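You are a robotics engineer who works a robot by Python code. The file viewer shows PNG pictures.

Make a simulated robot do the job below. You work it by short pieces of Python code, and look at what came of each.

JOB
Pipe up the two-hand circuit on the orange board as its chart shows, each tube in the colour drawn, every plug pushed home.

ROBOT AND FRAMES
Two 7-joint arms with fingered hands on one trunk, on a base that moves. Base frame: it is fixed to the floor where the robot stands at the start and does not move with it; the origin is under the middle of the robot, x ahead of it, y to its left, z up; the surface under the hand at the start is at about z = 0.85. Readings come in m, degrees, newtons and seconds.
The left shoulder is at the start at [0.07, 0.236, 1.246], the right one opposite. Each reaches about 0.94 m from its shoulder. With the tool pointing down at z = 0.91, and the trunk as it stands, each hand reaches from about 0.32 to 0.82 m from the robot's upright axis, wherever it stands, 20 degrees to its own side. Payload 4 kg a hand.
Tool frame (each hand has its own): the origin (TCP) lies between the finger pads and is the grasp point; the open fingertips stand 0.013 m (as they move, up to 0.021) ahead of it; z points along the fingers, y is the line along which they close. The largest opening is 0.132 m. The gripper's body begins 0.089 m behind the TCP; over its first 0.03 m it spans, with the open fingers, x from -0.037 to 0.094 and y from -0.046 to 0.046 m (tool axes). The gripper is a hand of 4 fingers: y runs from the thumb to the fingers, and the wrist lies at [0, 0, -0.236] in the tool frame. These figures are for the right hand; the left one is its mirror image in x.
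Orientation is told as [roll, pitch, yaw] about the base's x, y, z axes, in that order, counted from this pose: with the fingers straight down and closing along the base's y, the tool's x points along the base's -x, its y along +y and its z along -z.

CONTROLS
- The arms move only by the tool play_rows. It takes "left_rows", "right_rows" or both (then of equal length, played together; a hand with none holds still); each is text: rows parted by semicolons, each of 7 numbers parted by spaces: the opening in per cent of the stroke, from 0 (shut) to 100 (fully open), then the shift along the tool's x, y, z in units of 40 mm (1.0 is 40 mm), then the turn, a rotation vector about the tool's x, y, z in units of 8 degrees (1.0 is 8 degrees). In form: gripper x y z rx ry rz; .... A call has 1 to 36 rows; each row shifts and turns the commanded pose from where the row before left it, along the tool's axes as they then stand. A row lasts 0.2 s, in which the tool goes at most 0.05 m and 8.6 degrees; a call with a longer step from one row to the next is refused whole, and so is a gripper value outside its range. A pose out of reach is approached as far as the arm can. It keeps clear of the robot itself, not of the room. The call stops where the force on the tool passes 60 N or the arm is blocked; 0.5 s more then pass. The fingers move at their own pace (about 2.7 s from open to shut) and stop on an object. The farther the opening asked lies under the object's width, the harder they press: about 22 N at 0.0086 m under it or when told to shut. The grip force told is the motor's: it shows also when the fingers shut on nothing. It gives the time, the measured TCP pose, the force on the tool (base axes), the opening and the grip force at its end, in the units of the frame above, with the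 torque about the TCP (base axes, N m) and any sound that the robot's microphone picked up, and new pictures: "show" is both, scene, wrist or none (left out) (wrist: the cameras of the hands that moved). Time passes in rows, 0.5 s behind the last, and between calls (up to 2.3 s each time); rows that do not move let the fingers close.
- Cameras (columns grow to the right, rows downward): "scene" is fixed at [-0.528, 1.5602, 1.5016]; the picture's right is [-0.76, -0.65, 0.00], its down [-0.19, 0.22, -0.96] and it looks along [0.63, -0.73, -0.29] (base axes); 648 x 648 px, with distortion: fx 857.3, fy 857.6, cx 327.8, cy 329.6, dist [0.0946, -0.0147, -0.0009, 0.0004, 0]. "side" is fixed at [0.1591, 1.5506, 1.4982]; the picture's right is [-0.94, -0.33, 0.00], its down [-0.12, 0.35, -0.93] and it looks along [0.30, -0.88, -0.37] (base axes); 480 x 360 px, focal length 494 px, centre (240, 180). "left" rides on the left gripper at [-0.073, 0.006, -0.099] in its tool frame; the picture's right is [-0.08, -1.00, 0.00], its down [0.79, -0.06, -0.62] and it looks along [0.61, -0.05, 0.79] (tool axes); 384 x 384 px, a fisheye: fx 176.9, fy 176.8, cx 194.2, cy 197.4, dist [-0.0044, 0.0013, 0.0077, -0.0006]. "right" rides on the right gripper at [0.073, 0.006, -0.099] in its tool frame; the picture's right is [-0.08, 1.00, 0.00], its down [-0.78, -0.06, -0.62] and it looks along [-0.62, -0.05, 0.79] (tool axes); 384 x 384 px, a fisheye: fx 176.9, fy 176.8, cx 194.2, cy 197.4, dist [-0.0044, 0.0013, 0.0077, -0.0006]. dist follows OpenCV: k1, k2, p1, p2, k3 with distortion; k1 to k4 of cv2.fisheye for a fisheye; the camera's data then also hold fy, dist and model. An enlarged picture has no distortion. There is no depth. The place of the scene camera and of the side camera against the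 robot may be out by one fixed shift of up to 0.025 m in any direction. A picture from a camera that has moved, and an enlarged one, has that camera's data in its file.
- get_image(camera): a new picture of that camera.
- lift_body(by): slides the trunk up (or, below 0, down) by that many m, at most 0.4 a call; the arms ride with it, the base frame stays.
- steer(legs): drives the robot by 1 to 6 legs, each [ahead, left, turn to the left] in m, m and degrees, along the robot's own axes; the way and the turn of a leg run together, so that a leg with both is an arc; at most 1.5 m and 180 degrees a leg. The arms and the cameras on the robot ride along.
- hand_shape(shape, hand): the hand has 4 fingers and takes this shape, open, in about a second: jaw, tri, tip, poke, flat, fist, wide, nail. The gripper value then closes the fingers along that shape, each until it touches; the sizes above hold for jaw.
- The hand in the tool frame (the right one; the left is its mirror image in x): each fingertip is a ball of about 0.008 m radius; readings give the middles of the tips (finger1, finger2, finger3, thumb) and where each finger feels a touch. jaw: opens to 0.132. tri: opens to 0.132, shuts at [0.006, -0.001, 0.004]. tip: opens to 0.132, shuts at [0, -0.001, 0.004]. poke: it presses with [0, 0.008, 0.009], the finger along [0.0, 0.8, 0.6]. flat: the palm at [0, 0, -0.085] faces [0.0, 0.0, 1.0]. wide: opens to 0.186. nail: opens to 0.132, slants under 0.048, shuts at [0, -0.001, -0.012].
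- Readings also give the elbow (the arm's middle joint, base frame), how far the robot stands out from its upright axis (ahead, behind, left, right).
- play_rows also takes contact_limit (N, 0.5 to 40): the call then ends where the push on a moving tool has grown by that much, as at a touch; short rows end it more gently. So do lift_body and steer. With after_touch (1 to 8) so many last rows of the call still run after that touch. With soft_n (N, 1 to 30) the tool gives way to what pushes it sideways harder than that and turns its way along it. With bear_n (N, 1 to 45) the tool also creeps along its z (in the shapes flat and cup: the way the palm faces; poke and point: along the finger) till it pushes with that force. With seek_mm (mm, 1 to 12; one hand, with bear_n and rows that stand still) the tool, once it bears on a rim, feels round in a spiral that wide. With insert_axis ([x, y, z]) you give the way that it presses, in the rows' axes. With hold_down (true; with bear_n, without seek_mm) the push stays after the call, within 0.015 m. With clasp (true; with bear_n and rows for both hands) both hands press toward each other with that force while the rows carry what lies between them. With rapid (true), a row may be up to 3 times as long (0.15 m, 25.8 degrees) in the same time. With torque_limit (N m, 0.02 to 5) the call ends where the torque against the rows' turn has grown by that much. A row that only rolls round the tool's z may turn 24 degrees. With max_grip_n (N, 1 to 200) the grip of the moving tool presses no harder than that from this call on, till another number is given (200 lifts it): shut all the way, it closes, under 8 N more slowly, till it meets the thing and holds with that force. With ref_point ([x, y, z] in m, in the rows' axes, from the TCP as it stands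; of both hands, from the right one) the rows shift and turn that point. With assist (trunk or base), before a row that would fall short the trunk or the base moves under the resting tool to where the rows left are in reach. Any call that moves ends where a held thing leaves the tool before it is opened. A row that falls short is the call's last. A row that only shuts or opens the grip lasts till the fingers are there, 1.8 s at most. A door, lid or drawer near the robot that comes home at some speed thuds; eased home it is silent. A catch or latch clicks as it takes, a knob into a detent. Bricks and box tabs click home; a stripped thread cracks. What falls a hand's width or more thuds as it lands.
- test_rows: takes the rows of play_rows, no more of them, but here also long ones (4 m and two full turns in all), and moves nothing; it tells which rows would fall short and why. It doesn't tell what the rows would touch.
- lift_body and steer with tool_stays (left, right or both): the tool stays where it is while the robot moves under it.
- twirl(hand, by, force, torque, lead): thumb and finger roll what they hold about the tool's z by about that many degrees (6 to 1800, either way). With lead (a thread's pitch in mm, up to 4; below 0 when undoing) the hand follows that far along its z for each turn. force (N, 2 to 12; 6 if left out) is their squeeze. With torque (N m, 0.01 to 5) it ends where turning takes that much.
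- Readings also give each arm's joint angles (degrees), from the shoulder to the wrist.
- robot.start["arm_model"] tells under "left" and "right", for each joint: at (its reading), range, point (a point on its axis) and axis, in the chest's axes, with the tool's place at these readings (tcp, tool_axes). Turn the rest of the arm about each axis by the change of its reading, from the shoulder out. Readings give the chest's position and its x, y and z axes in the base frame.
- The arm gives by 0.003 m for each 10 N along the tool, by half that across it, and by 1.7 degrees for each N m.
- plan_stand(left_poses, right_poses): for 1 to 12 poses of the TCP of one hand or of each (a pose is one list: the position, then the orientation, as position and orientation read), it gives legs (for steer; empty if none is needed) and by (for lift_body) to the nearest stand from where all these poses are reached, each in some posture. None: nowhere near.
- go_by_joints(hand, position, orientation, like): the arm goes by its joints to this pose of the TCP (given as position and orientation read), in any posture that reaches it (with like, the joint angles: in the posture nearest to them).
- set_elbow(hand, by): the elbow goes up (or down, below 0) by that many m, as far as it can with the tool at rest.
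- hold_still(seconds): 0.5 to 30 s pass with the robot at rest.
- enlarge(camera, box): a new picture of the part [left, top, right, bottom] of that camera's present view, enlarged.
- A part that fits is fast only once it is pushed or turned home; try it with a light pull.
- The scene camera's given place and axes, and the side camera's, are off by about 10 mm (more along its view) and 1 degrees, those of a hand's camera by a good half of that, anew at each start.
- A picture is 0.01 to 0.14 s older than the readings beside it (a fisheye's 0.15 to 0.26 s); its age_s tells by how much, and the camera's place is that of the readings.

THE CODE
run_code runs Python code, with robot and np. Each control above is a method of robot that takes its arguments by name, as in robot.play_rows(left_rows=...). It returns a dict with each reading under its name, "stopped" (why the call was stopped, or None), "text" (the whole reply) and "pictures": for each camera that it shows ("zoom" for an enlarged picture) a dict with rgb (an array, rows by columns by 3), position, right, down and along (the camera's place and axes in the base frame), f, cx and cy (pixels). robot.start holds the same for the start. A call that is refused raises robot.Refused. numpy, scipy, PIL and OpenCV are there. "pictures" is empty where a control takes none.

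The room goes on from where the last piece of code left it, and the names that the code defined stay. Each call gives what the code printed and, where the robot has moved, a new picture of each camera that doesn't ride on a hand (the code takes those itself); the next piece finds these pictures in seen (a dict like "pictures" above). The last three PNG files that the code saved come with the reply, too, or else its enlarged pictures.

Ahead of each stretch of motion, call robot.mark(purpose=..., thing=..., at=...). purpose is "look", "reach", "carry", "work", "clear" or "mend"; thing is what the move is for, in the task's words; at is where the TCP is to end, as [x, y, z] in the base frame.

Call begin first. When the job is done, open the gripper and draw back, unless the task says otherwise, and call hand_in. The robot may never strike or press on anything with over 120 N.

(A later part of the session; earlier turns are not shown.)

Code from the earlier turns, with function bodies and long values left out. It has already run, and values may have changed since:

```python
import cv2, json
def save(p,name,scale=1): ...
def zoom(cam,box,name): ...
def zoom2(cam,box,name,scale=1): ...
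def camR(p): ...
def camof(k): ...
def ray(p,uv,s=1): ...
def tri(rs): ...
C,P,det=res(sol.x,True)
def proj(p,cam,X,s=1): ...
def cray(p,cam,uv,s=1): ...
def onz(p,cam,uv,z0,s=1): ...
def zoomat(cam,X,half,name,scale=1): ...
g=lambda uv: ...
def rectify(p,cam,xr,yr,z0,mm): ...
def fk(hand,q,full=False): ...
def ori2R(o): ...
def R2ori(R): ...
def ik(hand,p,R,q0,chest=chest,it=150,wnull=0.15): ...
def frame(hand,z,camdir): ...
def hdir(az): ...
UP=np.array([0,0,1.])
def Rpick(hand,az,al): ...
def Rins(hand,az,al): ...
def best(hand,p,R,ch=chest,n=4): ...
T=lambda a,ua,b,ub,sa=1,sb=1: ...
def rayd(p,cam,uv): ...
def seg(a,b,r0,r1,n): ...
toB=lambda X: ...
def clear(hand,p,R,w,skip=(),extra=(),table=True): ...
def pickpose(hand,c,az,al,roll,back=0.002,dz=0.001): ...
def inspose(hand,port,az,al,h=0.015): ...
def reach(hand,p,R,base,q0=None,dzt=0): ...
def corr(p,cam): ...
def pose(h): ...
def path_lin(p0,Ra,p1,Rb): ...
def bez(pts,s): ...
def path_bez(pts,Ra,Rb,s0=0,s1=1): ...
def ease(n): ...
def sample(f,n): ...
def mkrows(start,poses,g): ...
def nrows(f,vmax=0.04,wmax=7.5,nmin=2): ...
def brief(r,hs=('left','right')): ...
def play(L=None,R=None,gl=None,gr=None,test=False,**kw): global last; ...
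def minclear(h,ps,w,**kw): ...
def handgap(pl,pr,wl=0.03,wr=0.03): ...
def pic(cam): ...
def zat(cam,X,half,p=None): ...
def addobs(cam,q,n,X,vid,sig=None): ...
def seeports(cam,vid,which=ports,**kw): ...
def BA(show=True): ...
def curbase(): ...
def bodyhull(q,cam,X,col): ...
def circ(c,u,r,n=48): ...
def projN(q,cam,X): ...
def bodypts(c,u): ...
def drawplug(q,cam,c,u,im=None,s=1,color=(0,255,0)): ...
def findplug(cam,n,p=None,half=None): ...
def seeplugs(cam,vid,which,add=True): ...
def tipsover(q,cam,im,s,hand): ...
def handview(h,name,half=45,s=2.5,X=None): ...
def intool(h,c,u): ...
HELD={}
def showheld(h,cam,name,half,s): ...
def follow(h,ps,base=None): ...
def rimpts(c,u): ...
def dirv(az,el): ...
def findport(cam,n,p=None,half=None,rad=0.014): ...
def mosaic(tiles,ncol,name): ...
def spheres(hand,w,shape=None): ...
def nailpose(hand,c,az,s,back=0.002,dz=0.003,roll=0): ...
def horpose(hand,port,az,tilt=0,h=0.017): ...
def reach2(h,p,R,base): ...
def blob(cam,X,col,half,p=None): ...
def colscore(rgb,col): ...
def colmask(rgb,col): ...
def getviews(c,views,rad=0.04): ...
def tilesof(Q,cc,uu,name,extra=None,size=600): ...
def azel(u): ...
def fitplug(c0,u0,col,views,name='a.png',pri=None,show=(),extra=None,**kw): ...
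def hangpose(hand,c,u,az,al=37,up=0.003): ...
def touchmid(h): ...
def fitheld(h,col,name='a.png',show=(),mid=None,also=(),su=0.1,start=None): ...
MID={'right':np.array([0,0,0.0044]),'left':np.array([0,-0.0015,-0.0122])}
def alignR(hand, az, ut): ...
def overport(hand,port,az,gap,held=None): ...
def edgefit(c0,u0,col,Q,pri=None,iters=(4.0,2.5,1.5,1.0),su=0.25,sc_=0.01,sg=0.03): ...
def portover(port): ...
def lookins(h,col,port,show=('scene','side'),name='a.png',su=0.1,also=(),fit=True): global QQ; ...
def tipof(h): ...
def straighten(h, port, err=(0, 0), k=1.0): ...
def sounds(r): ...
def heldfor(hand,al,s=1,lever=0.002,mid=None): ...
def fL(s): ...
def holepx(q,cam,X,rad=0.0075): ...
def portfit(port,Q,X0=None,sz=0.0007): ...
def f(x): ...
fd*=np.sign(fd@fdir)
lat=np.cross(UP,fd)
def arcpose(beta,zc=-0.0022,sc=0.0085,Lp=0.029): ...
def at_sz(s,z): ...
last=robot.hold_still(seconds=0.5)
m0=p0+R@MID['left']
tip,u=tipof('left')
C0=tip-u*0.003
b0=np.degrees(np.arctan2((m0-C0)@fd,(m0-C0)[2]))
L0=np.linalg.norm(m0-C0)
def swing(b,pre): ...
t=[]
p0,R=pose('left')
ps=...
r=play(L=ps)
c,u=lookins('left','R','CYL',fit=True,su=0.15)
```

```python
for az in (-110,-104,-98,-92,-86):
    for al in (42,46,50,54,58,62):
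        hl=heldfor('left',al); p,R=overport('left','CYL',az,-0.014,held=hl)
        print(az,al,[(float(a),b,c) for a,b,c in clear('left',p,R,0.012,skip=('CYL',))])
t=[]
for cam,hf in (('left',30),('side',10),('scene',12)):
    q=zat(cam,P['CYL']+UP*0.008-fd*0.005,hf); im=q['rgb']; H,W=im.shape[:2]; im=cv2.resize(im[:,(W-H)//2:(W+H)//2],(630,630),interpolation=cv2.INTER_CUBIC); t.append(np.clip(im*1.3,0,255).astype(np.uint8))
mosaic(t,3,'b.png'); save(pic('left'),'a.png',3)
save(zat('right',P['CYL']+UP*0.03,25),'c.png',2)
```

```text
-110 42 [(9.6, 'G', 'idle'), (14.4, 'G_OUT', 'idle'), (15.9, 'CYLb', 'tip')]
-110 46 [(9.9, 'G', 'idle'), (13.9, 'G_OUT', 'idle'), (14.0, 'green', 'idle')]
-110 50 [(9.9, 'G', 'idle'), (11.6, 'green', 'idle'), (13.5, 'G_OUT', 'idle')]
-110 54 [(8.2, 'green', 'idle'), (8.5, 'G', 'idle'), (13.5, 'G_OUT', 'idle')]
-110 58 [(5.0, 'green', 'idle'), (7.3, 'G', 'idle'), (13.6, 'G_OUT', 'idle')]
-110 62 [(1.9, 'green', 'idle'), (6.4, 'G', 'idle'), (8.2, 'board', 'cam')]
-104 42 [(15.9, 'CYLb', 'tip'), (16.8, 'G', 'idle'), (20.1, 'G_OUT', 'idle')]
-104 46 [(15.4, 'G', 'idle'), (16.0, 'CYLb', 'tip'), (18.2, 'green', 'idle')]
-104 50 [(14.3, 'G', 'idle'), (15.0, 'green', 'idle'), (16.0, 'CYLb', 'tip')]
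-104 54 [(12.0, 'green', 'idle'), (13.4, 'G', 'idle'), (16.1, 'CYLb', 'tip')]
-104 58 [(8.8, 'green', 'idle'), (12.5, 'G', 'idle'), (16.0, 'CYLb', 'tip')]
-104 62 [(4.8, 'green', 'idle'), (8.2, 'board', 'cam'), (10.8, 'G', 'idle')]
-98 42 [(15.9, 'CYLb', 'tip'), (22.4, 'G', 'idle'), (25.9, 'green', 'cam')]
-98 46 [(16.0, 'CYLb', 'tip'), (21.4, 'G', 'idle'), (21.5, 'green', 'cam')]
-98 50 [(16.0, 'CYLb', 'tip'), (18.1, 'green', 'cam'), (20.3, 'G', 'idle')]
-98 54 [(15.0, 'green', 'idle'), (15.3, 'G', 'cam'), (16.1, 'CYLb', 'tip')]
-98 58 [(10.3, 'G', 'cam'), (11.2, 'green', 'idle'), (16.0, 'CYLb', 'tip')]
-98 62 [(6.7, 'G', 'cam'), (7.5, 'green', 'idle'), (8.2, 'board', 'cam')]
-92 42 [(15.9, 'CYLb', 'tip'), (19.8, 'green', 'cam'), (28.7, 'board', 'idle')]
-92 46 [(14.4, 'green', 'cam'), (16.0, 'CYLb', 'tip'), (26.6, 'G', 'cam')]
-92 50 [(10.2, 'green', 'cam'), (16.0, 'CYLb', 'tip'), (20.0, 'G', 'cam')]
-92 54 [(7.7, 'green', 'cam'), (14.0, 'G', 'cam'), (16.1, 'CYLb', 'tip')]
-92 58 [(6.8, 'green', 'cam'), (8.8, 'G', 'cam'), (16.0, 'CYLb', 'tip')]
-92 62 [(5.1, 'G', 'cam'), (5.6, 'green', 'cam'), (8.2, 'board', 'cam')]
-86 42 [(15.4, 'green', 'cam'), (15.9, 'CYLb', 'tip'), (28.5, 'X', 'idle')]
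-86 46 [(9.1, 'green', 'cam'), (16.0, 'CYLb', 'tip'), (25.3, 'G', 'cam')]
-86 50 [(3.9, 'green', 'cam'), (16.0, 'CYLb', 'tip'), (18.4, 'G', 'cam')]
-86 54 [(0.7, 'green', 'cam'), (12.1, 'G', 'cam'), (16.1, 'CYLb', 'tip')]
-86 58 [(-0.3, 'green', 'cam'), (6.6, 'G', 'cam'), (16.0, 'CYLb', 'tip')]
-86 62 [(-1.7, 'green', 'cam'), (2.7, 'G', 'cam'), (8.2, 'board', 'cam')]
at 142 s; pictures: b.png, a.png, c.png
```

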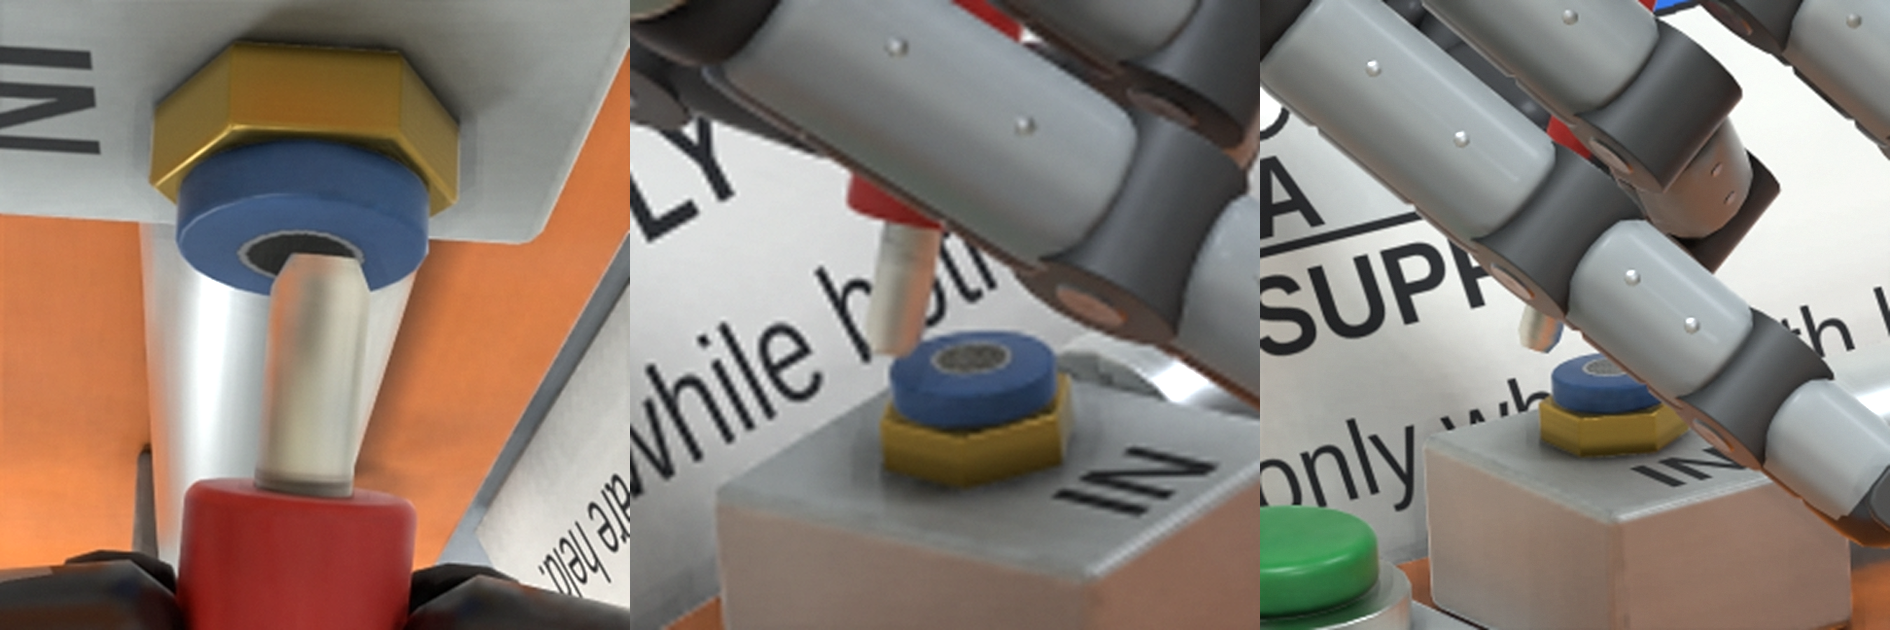

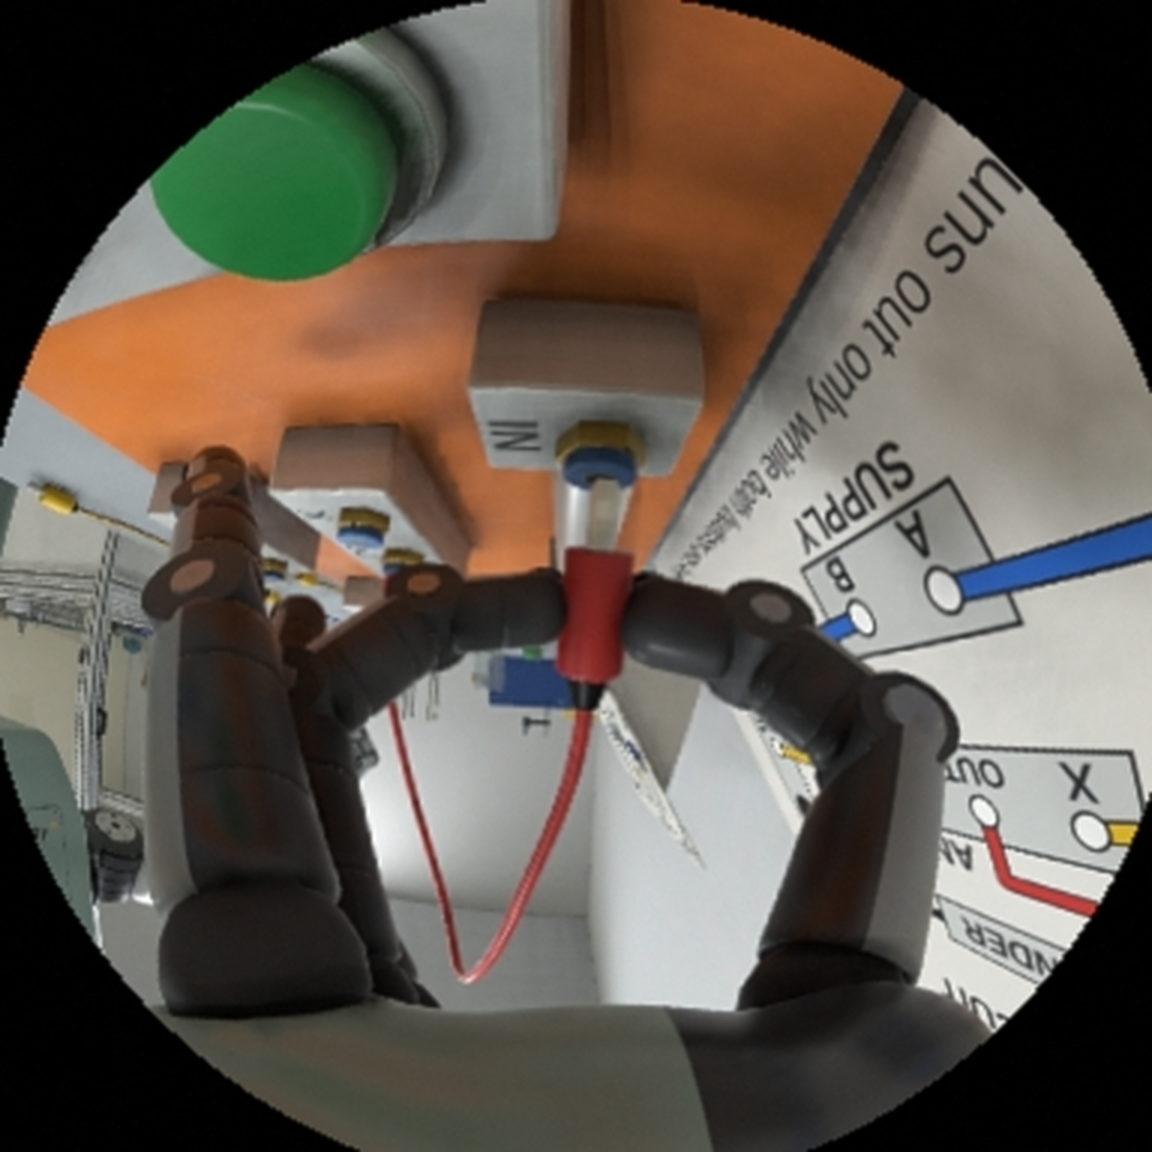

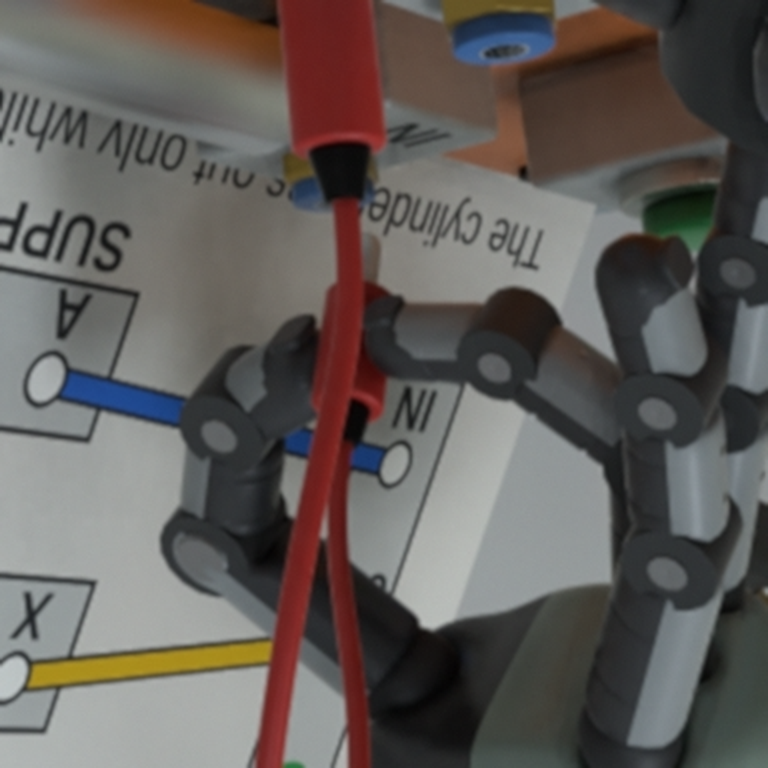

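```python
p0,R=pose('left')
tip=P['CYL']+(-11.3*fd+0.6*lat+4.6*UP)/1000; u=-UP*np.cos(np.radians(21))-fd*np.sin(np.radians(21))+lat*0.02; u/=np.linalg.norm(u)
HELD['left']=intool('left',tip-u*0.027,u); print(HELD['left'])
G=straighten('left','CYL',k=0.78)
p1,R1=G(0.003); print(p1,R2ori(R1),clear('left',*G(-0.016),0.012,skip=('CYL',)))
ps=sample(path_lin(p0,R,p1,R1),6); ps+=[ps[-1]]*2
print(play(L=ps,test=True)[:60])
robot.mark(purpose='carry',thing='red plug over CYLINDER IN',at=[float(v) for v in p1])
r=play(L=ps); brief(r,('left',))
c,u=lookins('left','R','CYL',fit=False)
def close3(h,port,name='b.png',g=1.3,cams=('side','scene')):
    t=[]
    for cam in (h,)+tuple(cams):
        p=pic(cam); X=P[port]+UP*0.007; hf=int(round(p['f']*0.02/np.linalg.norm(X-p['position'])))
        q=zat(cam,X,max(hf,8),p)
        if q is None: continue
        im=q['rgb']; H,W=im.shape[:2]; im=cv2.resize(im[:,(W-H)//2:(W+H)//2],(630,630),interpolation=cv2.INTER_CUBIC); t.append(np.clip(im*g,0,255).astype(np.uint8))
    mosaic(t,len(t),name)
close3('left','CYL')
```

```text
(array([-0.0019,  0.0003, -0.0132]), array([-0.8736, -0.0166,  0.4863]))
[0.8844 0.3931 0.9254] [ 1.2107 55.9064 83.332 ] [(np.float64(7.8), 'G', 'cam'), (np.float64(12.8), 'CYLb', 'tip'), (np.float64(13.2), 'green', 'cam')]
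every row is in reach
left fingertips at the last pose, as n
stopped: None t 144.2 {}
left ('position', [0.8835, 0.3956, 0.9249]) ('orientation', [1.4, 55.9, 83.2]) ('force', [0.1, -0.9, 0.2]) ('width', 0.0078) ('finger_force', 11.8) ('joint angles', [89.1, 38.9, -121.7, 50.8, -19.7, 67.9, -37.2])
tip-port mm [-0.9  2.4  2.5] lean deg [0.9 4.9]
at 144 s; pictures: scene, side, a.png, b.png
```

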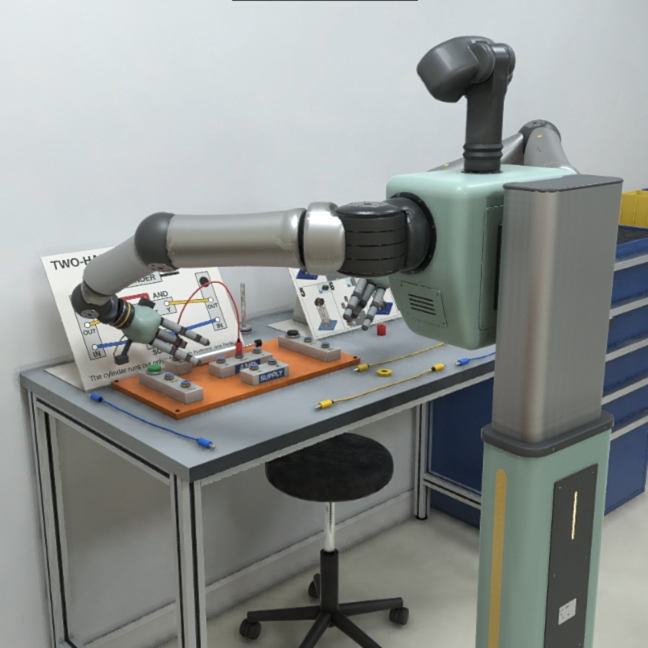

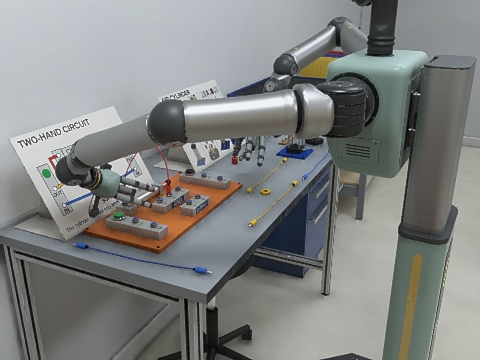

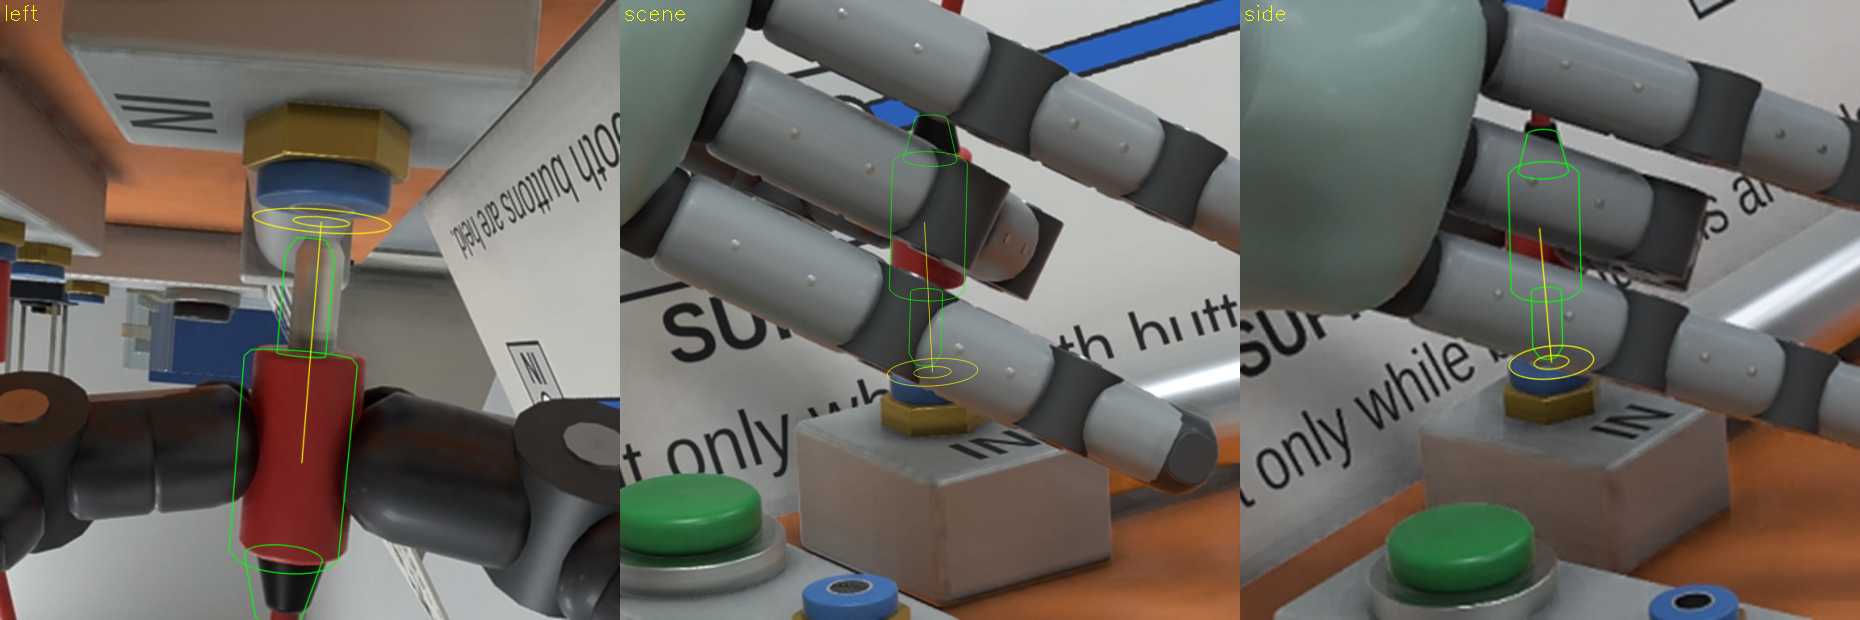

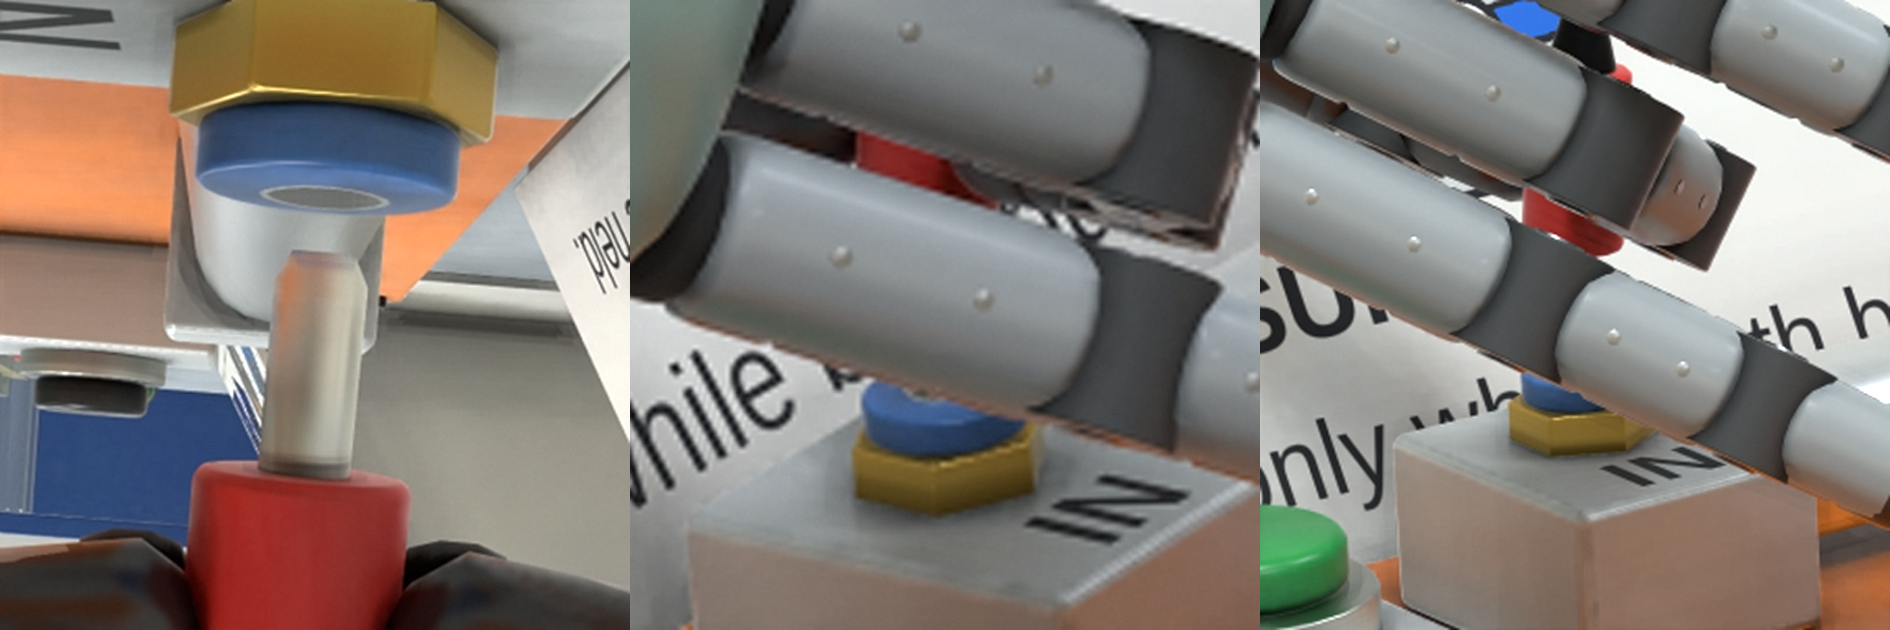

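```python
p0,R=pose('left')
a=p0+fd*0.0025-lat*0.0002-UP*0.002
ps=[(p0+(a-p0)*0.6,R),(a,R)]+[(a-UP*0.0015*k-fd*0.00015*k,R) for k in range(1,9)]
robot.mark(purpose='work',thing='push red plug into CYLINDER IN',at=[float(v) for v in ps[-1][0]])
r=play(L=ps,contact_limit=3.5); brief(r,('left',)); print(sounds(r))
last=robot.hold_still(seconds=0.5); print(last['left_mean force'],last['left_position'],last['left_touch'])
c,u=lookins('left','R','CYL',fit=False); close3('left','CYL')
```

```text
stopped: stopped in row 9 (left hand): the force on the tool changed by as much as was asked; the commanded pose now lies on the row's line, as far along as the tool got t 146.5 {}
left ('position', [0.885, 0.3931, 0.9178]) ('orientation', [1.4, 55.9, 83.2]) ('force', [0.6, 0.4, 0.5]) ('width', 0.0091) ('finger_force', 11.7) ('joint angles', [88.2, 38.5, -121.4, 50.5, -19.4, 67.5, -37.3])
["stopped in row 9 (left hand): the force on the tool changed by as much as was asked; the commanded pose now lies on the row's line, as far along as the tool got"]
[0.85, 0.63, 0.06] [0.8846, 0.393, 0.9178] [None, [0.0004, 0.0056, -0.0114], None, [0.0, -0.0088, -0.0131]]
tip-port mm [ 0.3 -0.2 -4.6] lean deg [0.9 4.9]
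at 147 s; pictures: scene, side, a.png, b.png
```

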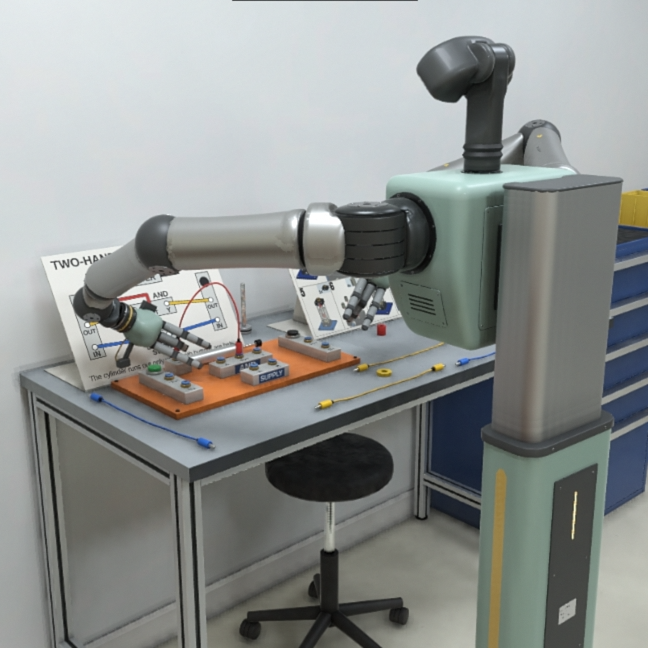

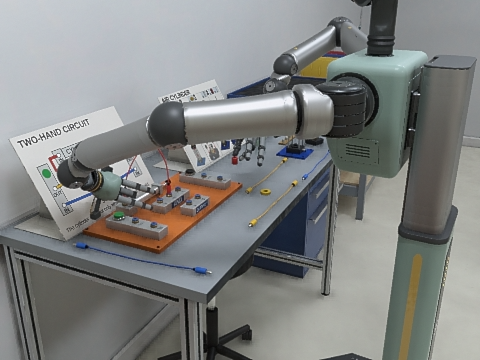

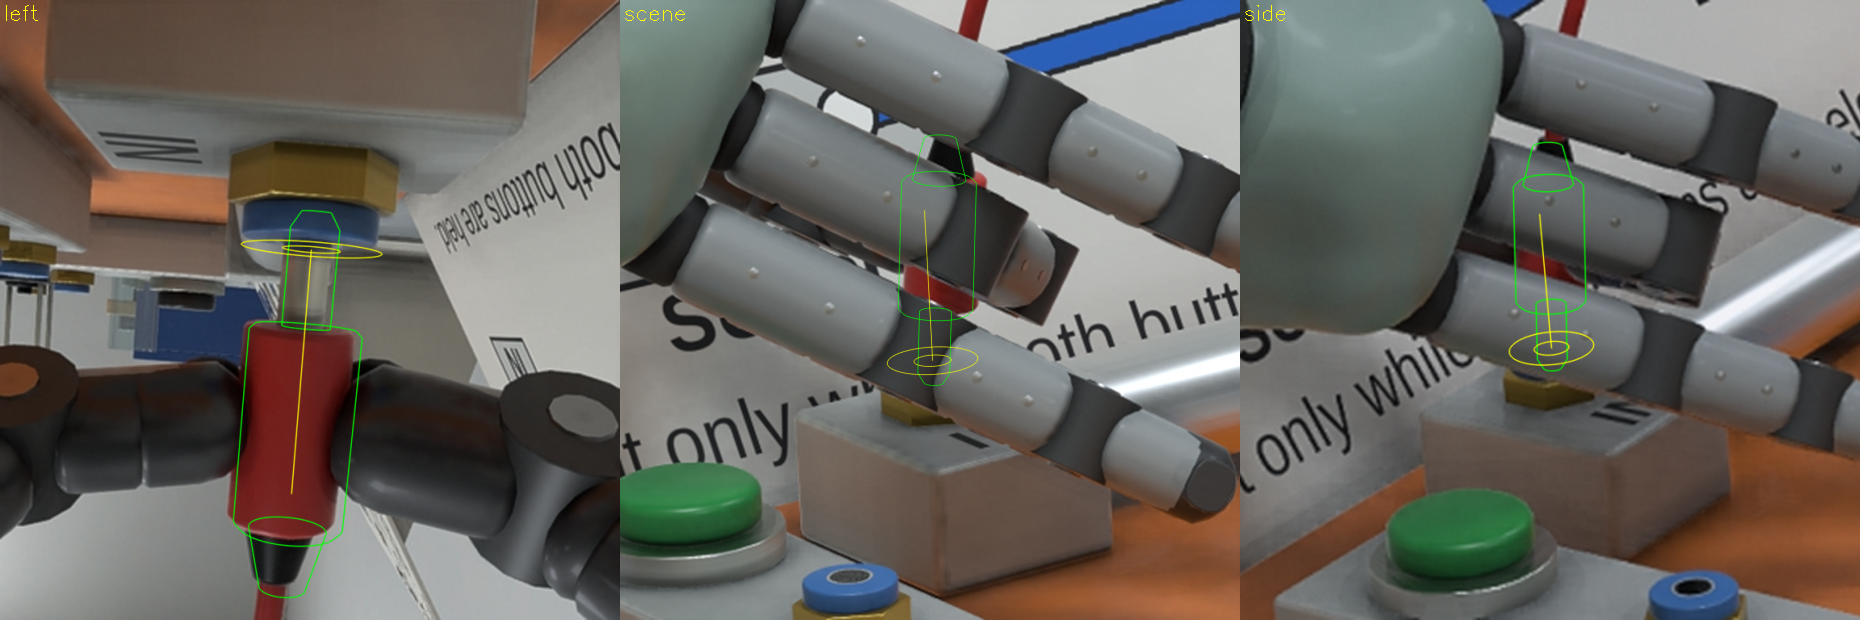

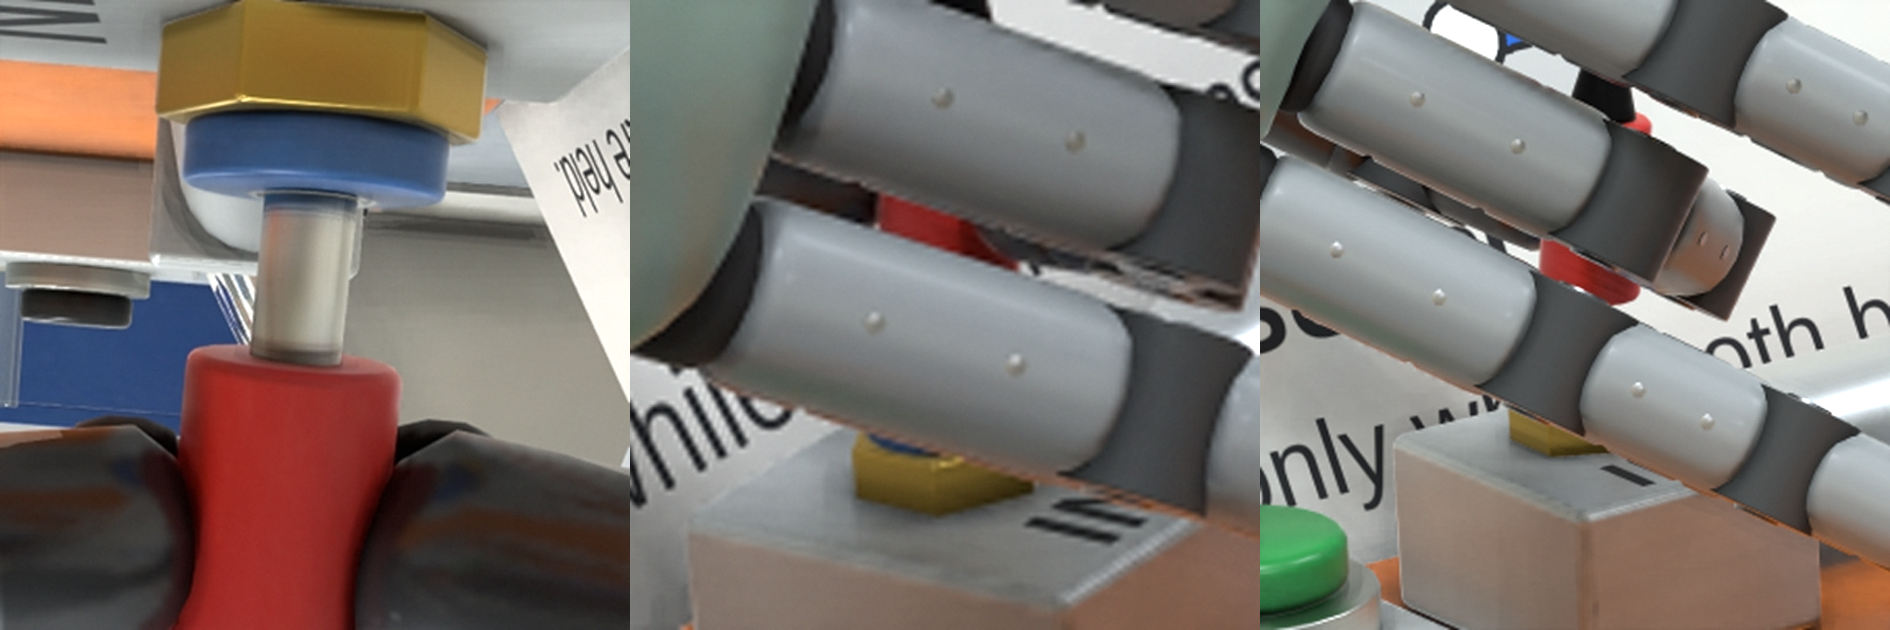

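```python
p0,R=pose('left')
ps=[(p0-fd*a/1000+lat*min(a/5*0.6,0.6)/1000-UP*b/1000,R) for a,b in ((1.2,0.8),(2.6,1.6),(4.0,2.6),(5.0,3.8),(5.5,5.2),(5.6,6.6),(5.6,8.0),(5.6,8.0),(5.6,8.0))]
r=play(L=ps,max_grip_n=22,contact_limit=9); brief(r,('left',)); print(sounds(r),r.get('left_mean force'),r['left_touch'],r['left_fingertips'])
c,u=lookins('left','R','CYL',fit=False); close3('left','CYL')
```

```text
stopped: None t 149.1 {}
left ('position', [0.8839, 0.3961, 0.9119]) ('orientation', [1.1, 56.0, 82.8]) ('force', [-0.8, -2.1, 6.6]) ('width', 0.0083) ('finger_force', 22.2) ('joint angles', [87.2, 38.0, -121.5, 48.8, -18.6, 68.4, -37.6])
[] [-0.9, -2.99, 5.86] [None, [-0.0014, 0.005, -0.0107], None, [0.0003, -0.0083, -0.0113]] [[-0.0226, 0.0867, 0.001], [0.0003, 0.0107, -0.0119], [0.0234, 0.077, 0.0036], [-0.0003, -0.015, -0.0132]]
tip-port mm [ -0.4   2.9 -10.5] lean deg [1.  4.8]
at 149 s; pictures: scene, side, a.png, b.png
```

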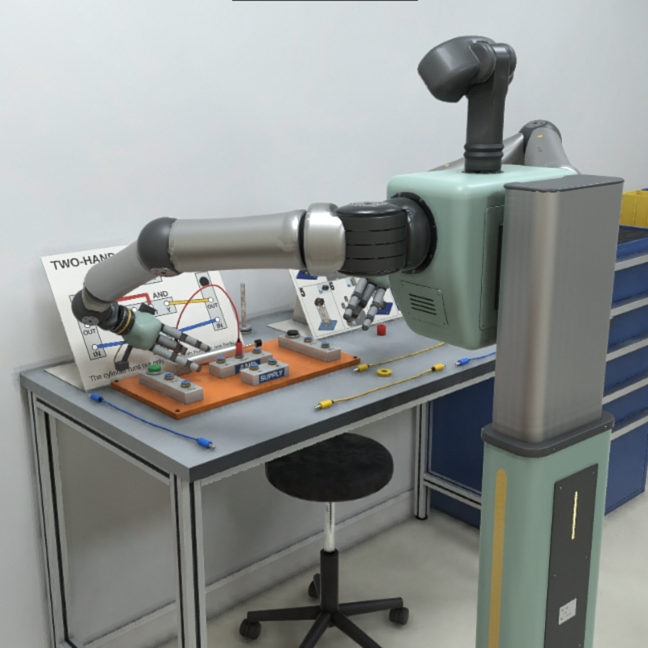

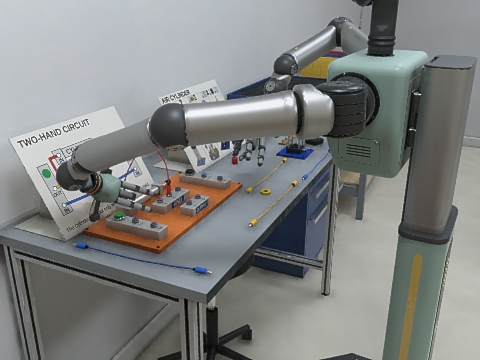

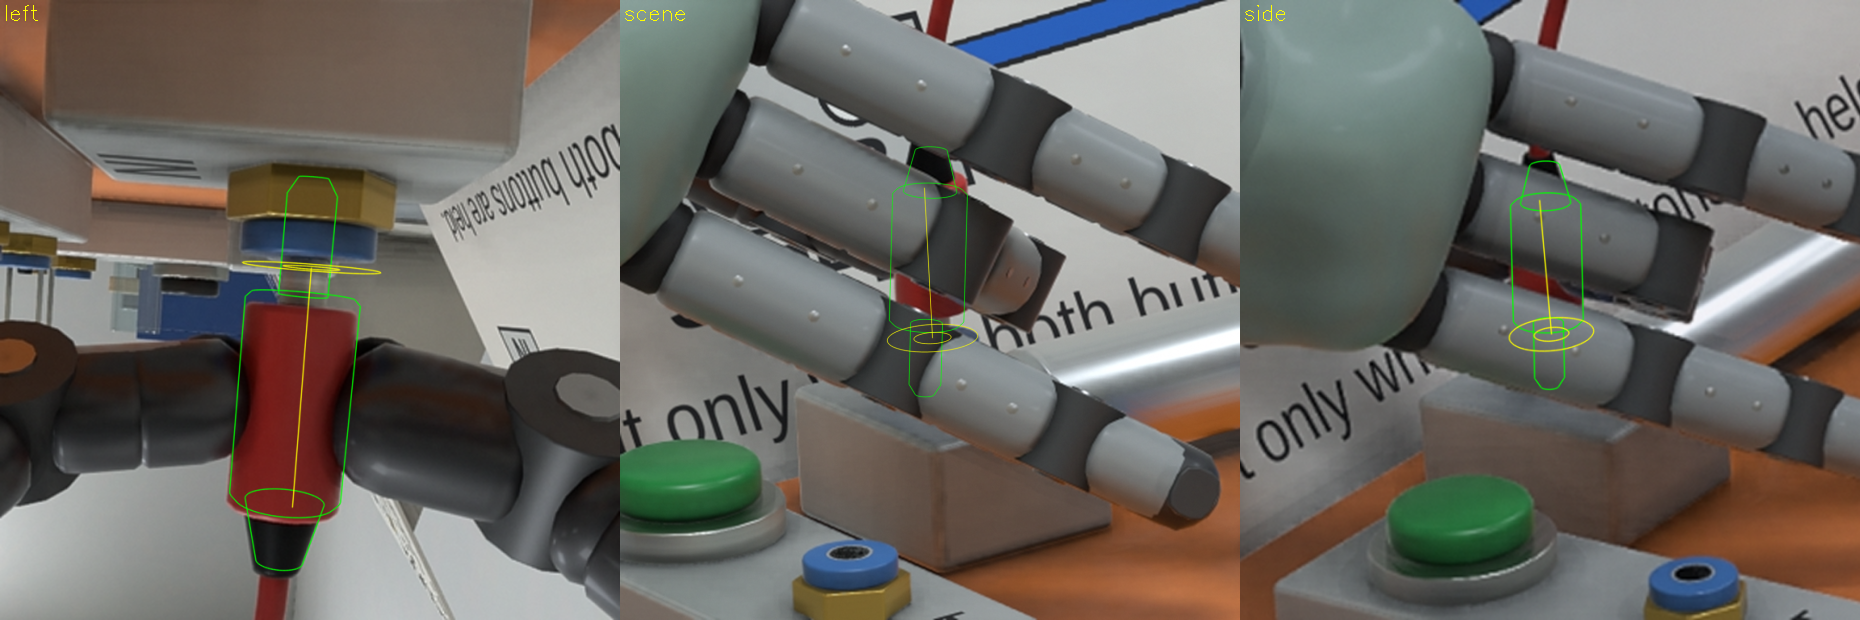

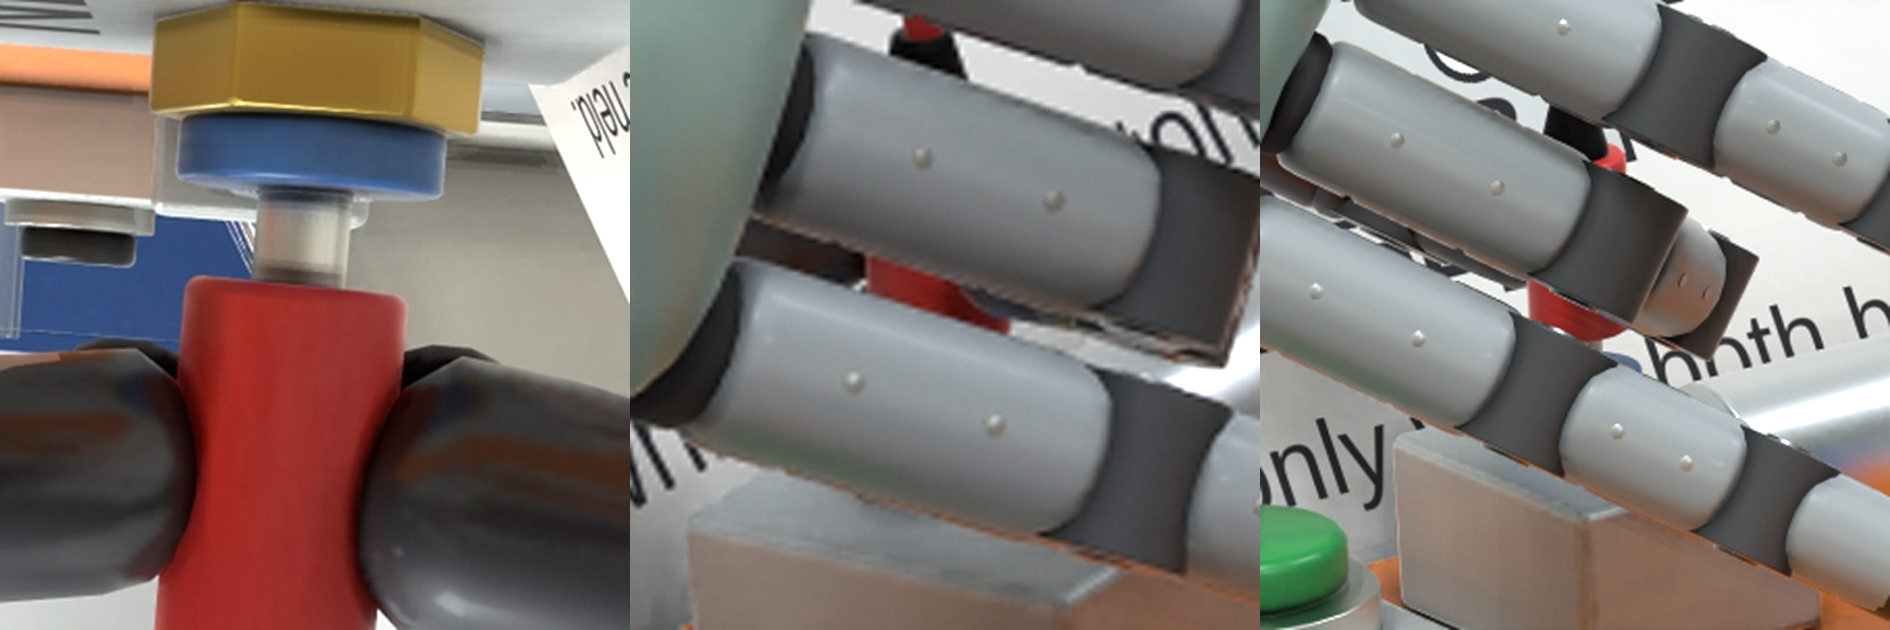

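```python
p0,R=pose('left')
ps=[(p0+fd*min(k*0.0003,0.0007)-UP*0.0016*k,R) for k in range(1,7)]; ps+=[ps[-1]]*3
r=play(L=ps); brief(r,('left',)); print(sounds(r),r.get('left_mean force'),r['left_touch'],r['left_fingertips'])
close3('left','CYL')
```

```text
stopped: None t 151.0 {'heard': 'snap'}
left ('position', [0.8833, 0.3944, 0.9052]) ('orientation', [0.8, 56.0, 82.6]) ('force', [-0.3, -1.5, 11.7]) ('width', 0.0085) ('finger_force', 22.1) ('joint angles', [86.2, 37.5, -121.3, 47.8, -18.1, 68.6, -37.8])
['heard: snap'] [0.34, -1.45, 11.63] [None, [-0.0009, 0.0048, -0.0101], None, [-0.0008, -0.0084, -0.0119]] [[-0.0226, 0.0867, 0.001], [0.0003, 0.0107, -0.0119], [0.0234, 0.077, 0.0036], [-0.0003, -0.015, -0.0132]]
at 151 s; pictures: scene, side, b.png
```

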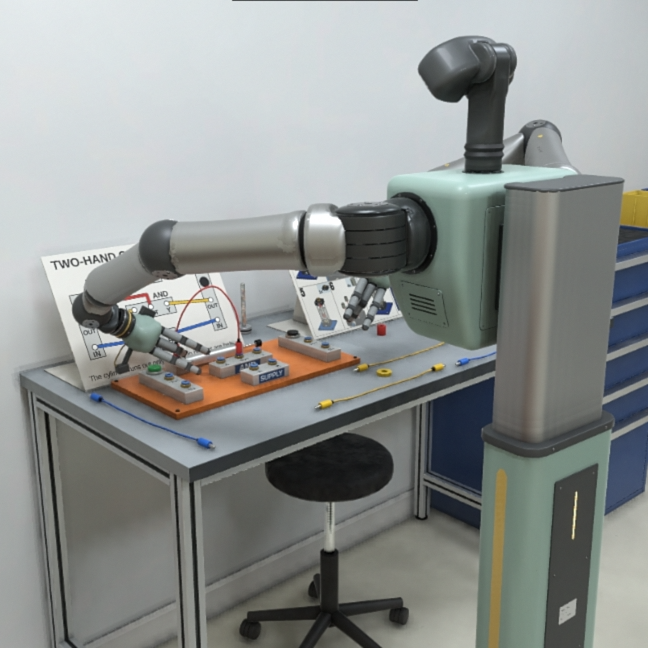

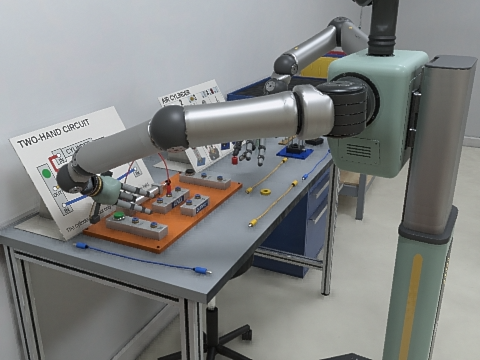

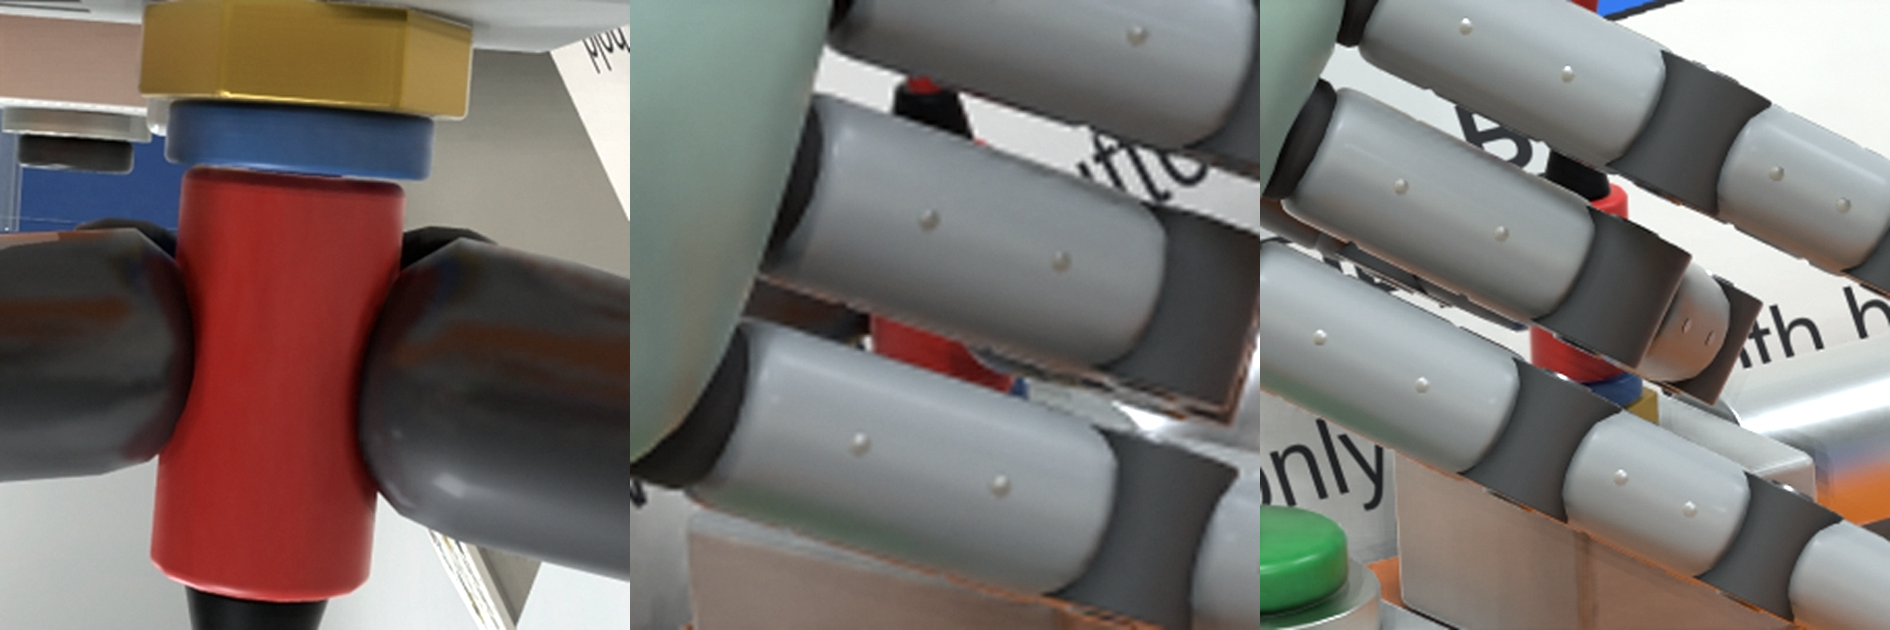

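```python
p0,R=pose('left')
robot.mark(purpose='work',thing='light pull on red plug in CYLINDER IN',at=[float(v) for v in p0+UP*0.003])
ps=[(p0+UP*z/1000,R) for z in (3,6,8.5,8.5,8.5,8.5)]
r=play(L=ps); brief(r,('left',)); print(sounds(r),r.get('left_mean force'))
close3('left','CYL')
```

```text
stopped: None t 152.3 {}
left ('position', [0.8845, 0.3958, 0.9077]) ('orientation', [1.6, 55.9, 83.4]) ('force', [0.4, -0.8, -4.9]) ('width', 0.0075) ('finger_force', 22.0) ('joint angles', [86.8, 38.0, -121.4, 48.8, -18.6, 68.2, -37.6])
[] [-0.28, -1.99, -3.22]
at 152 s; pictures: scene, side, b.png
```

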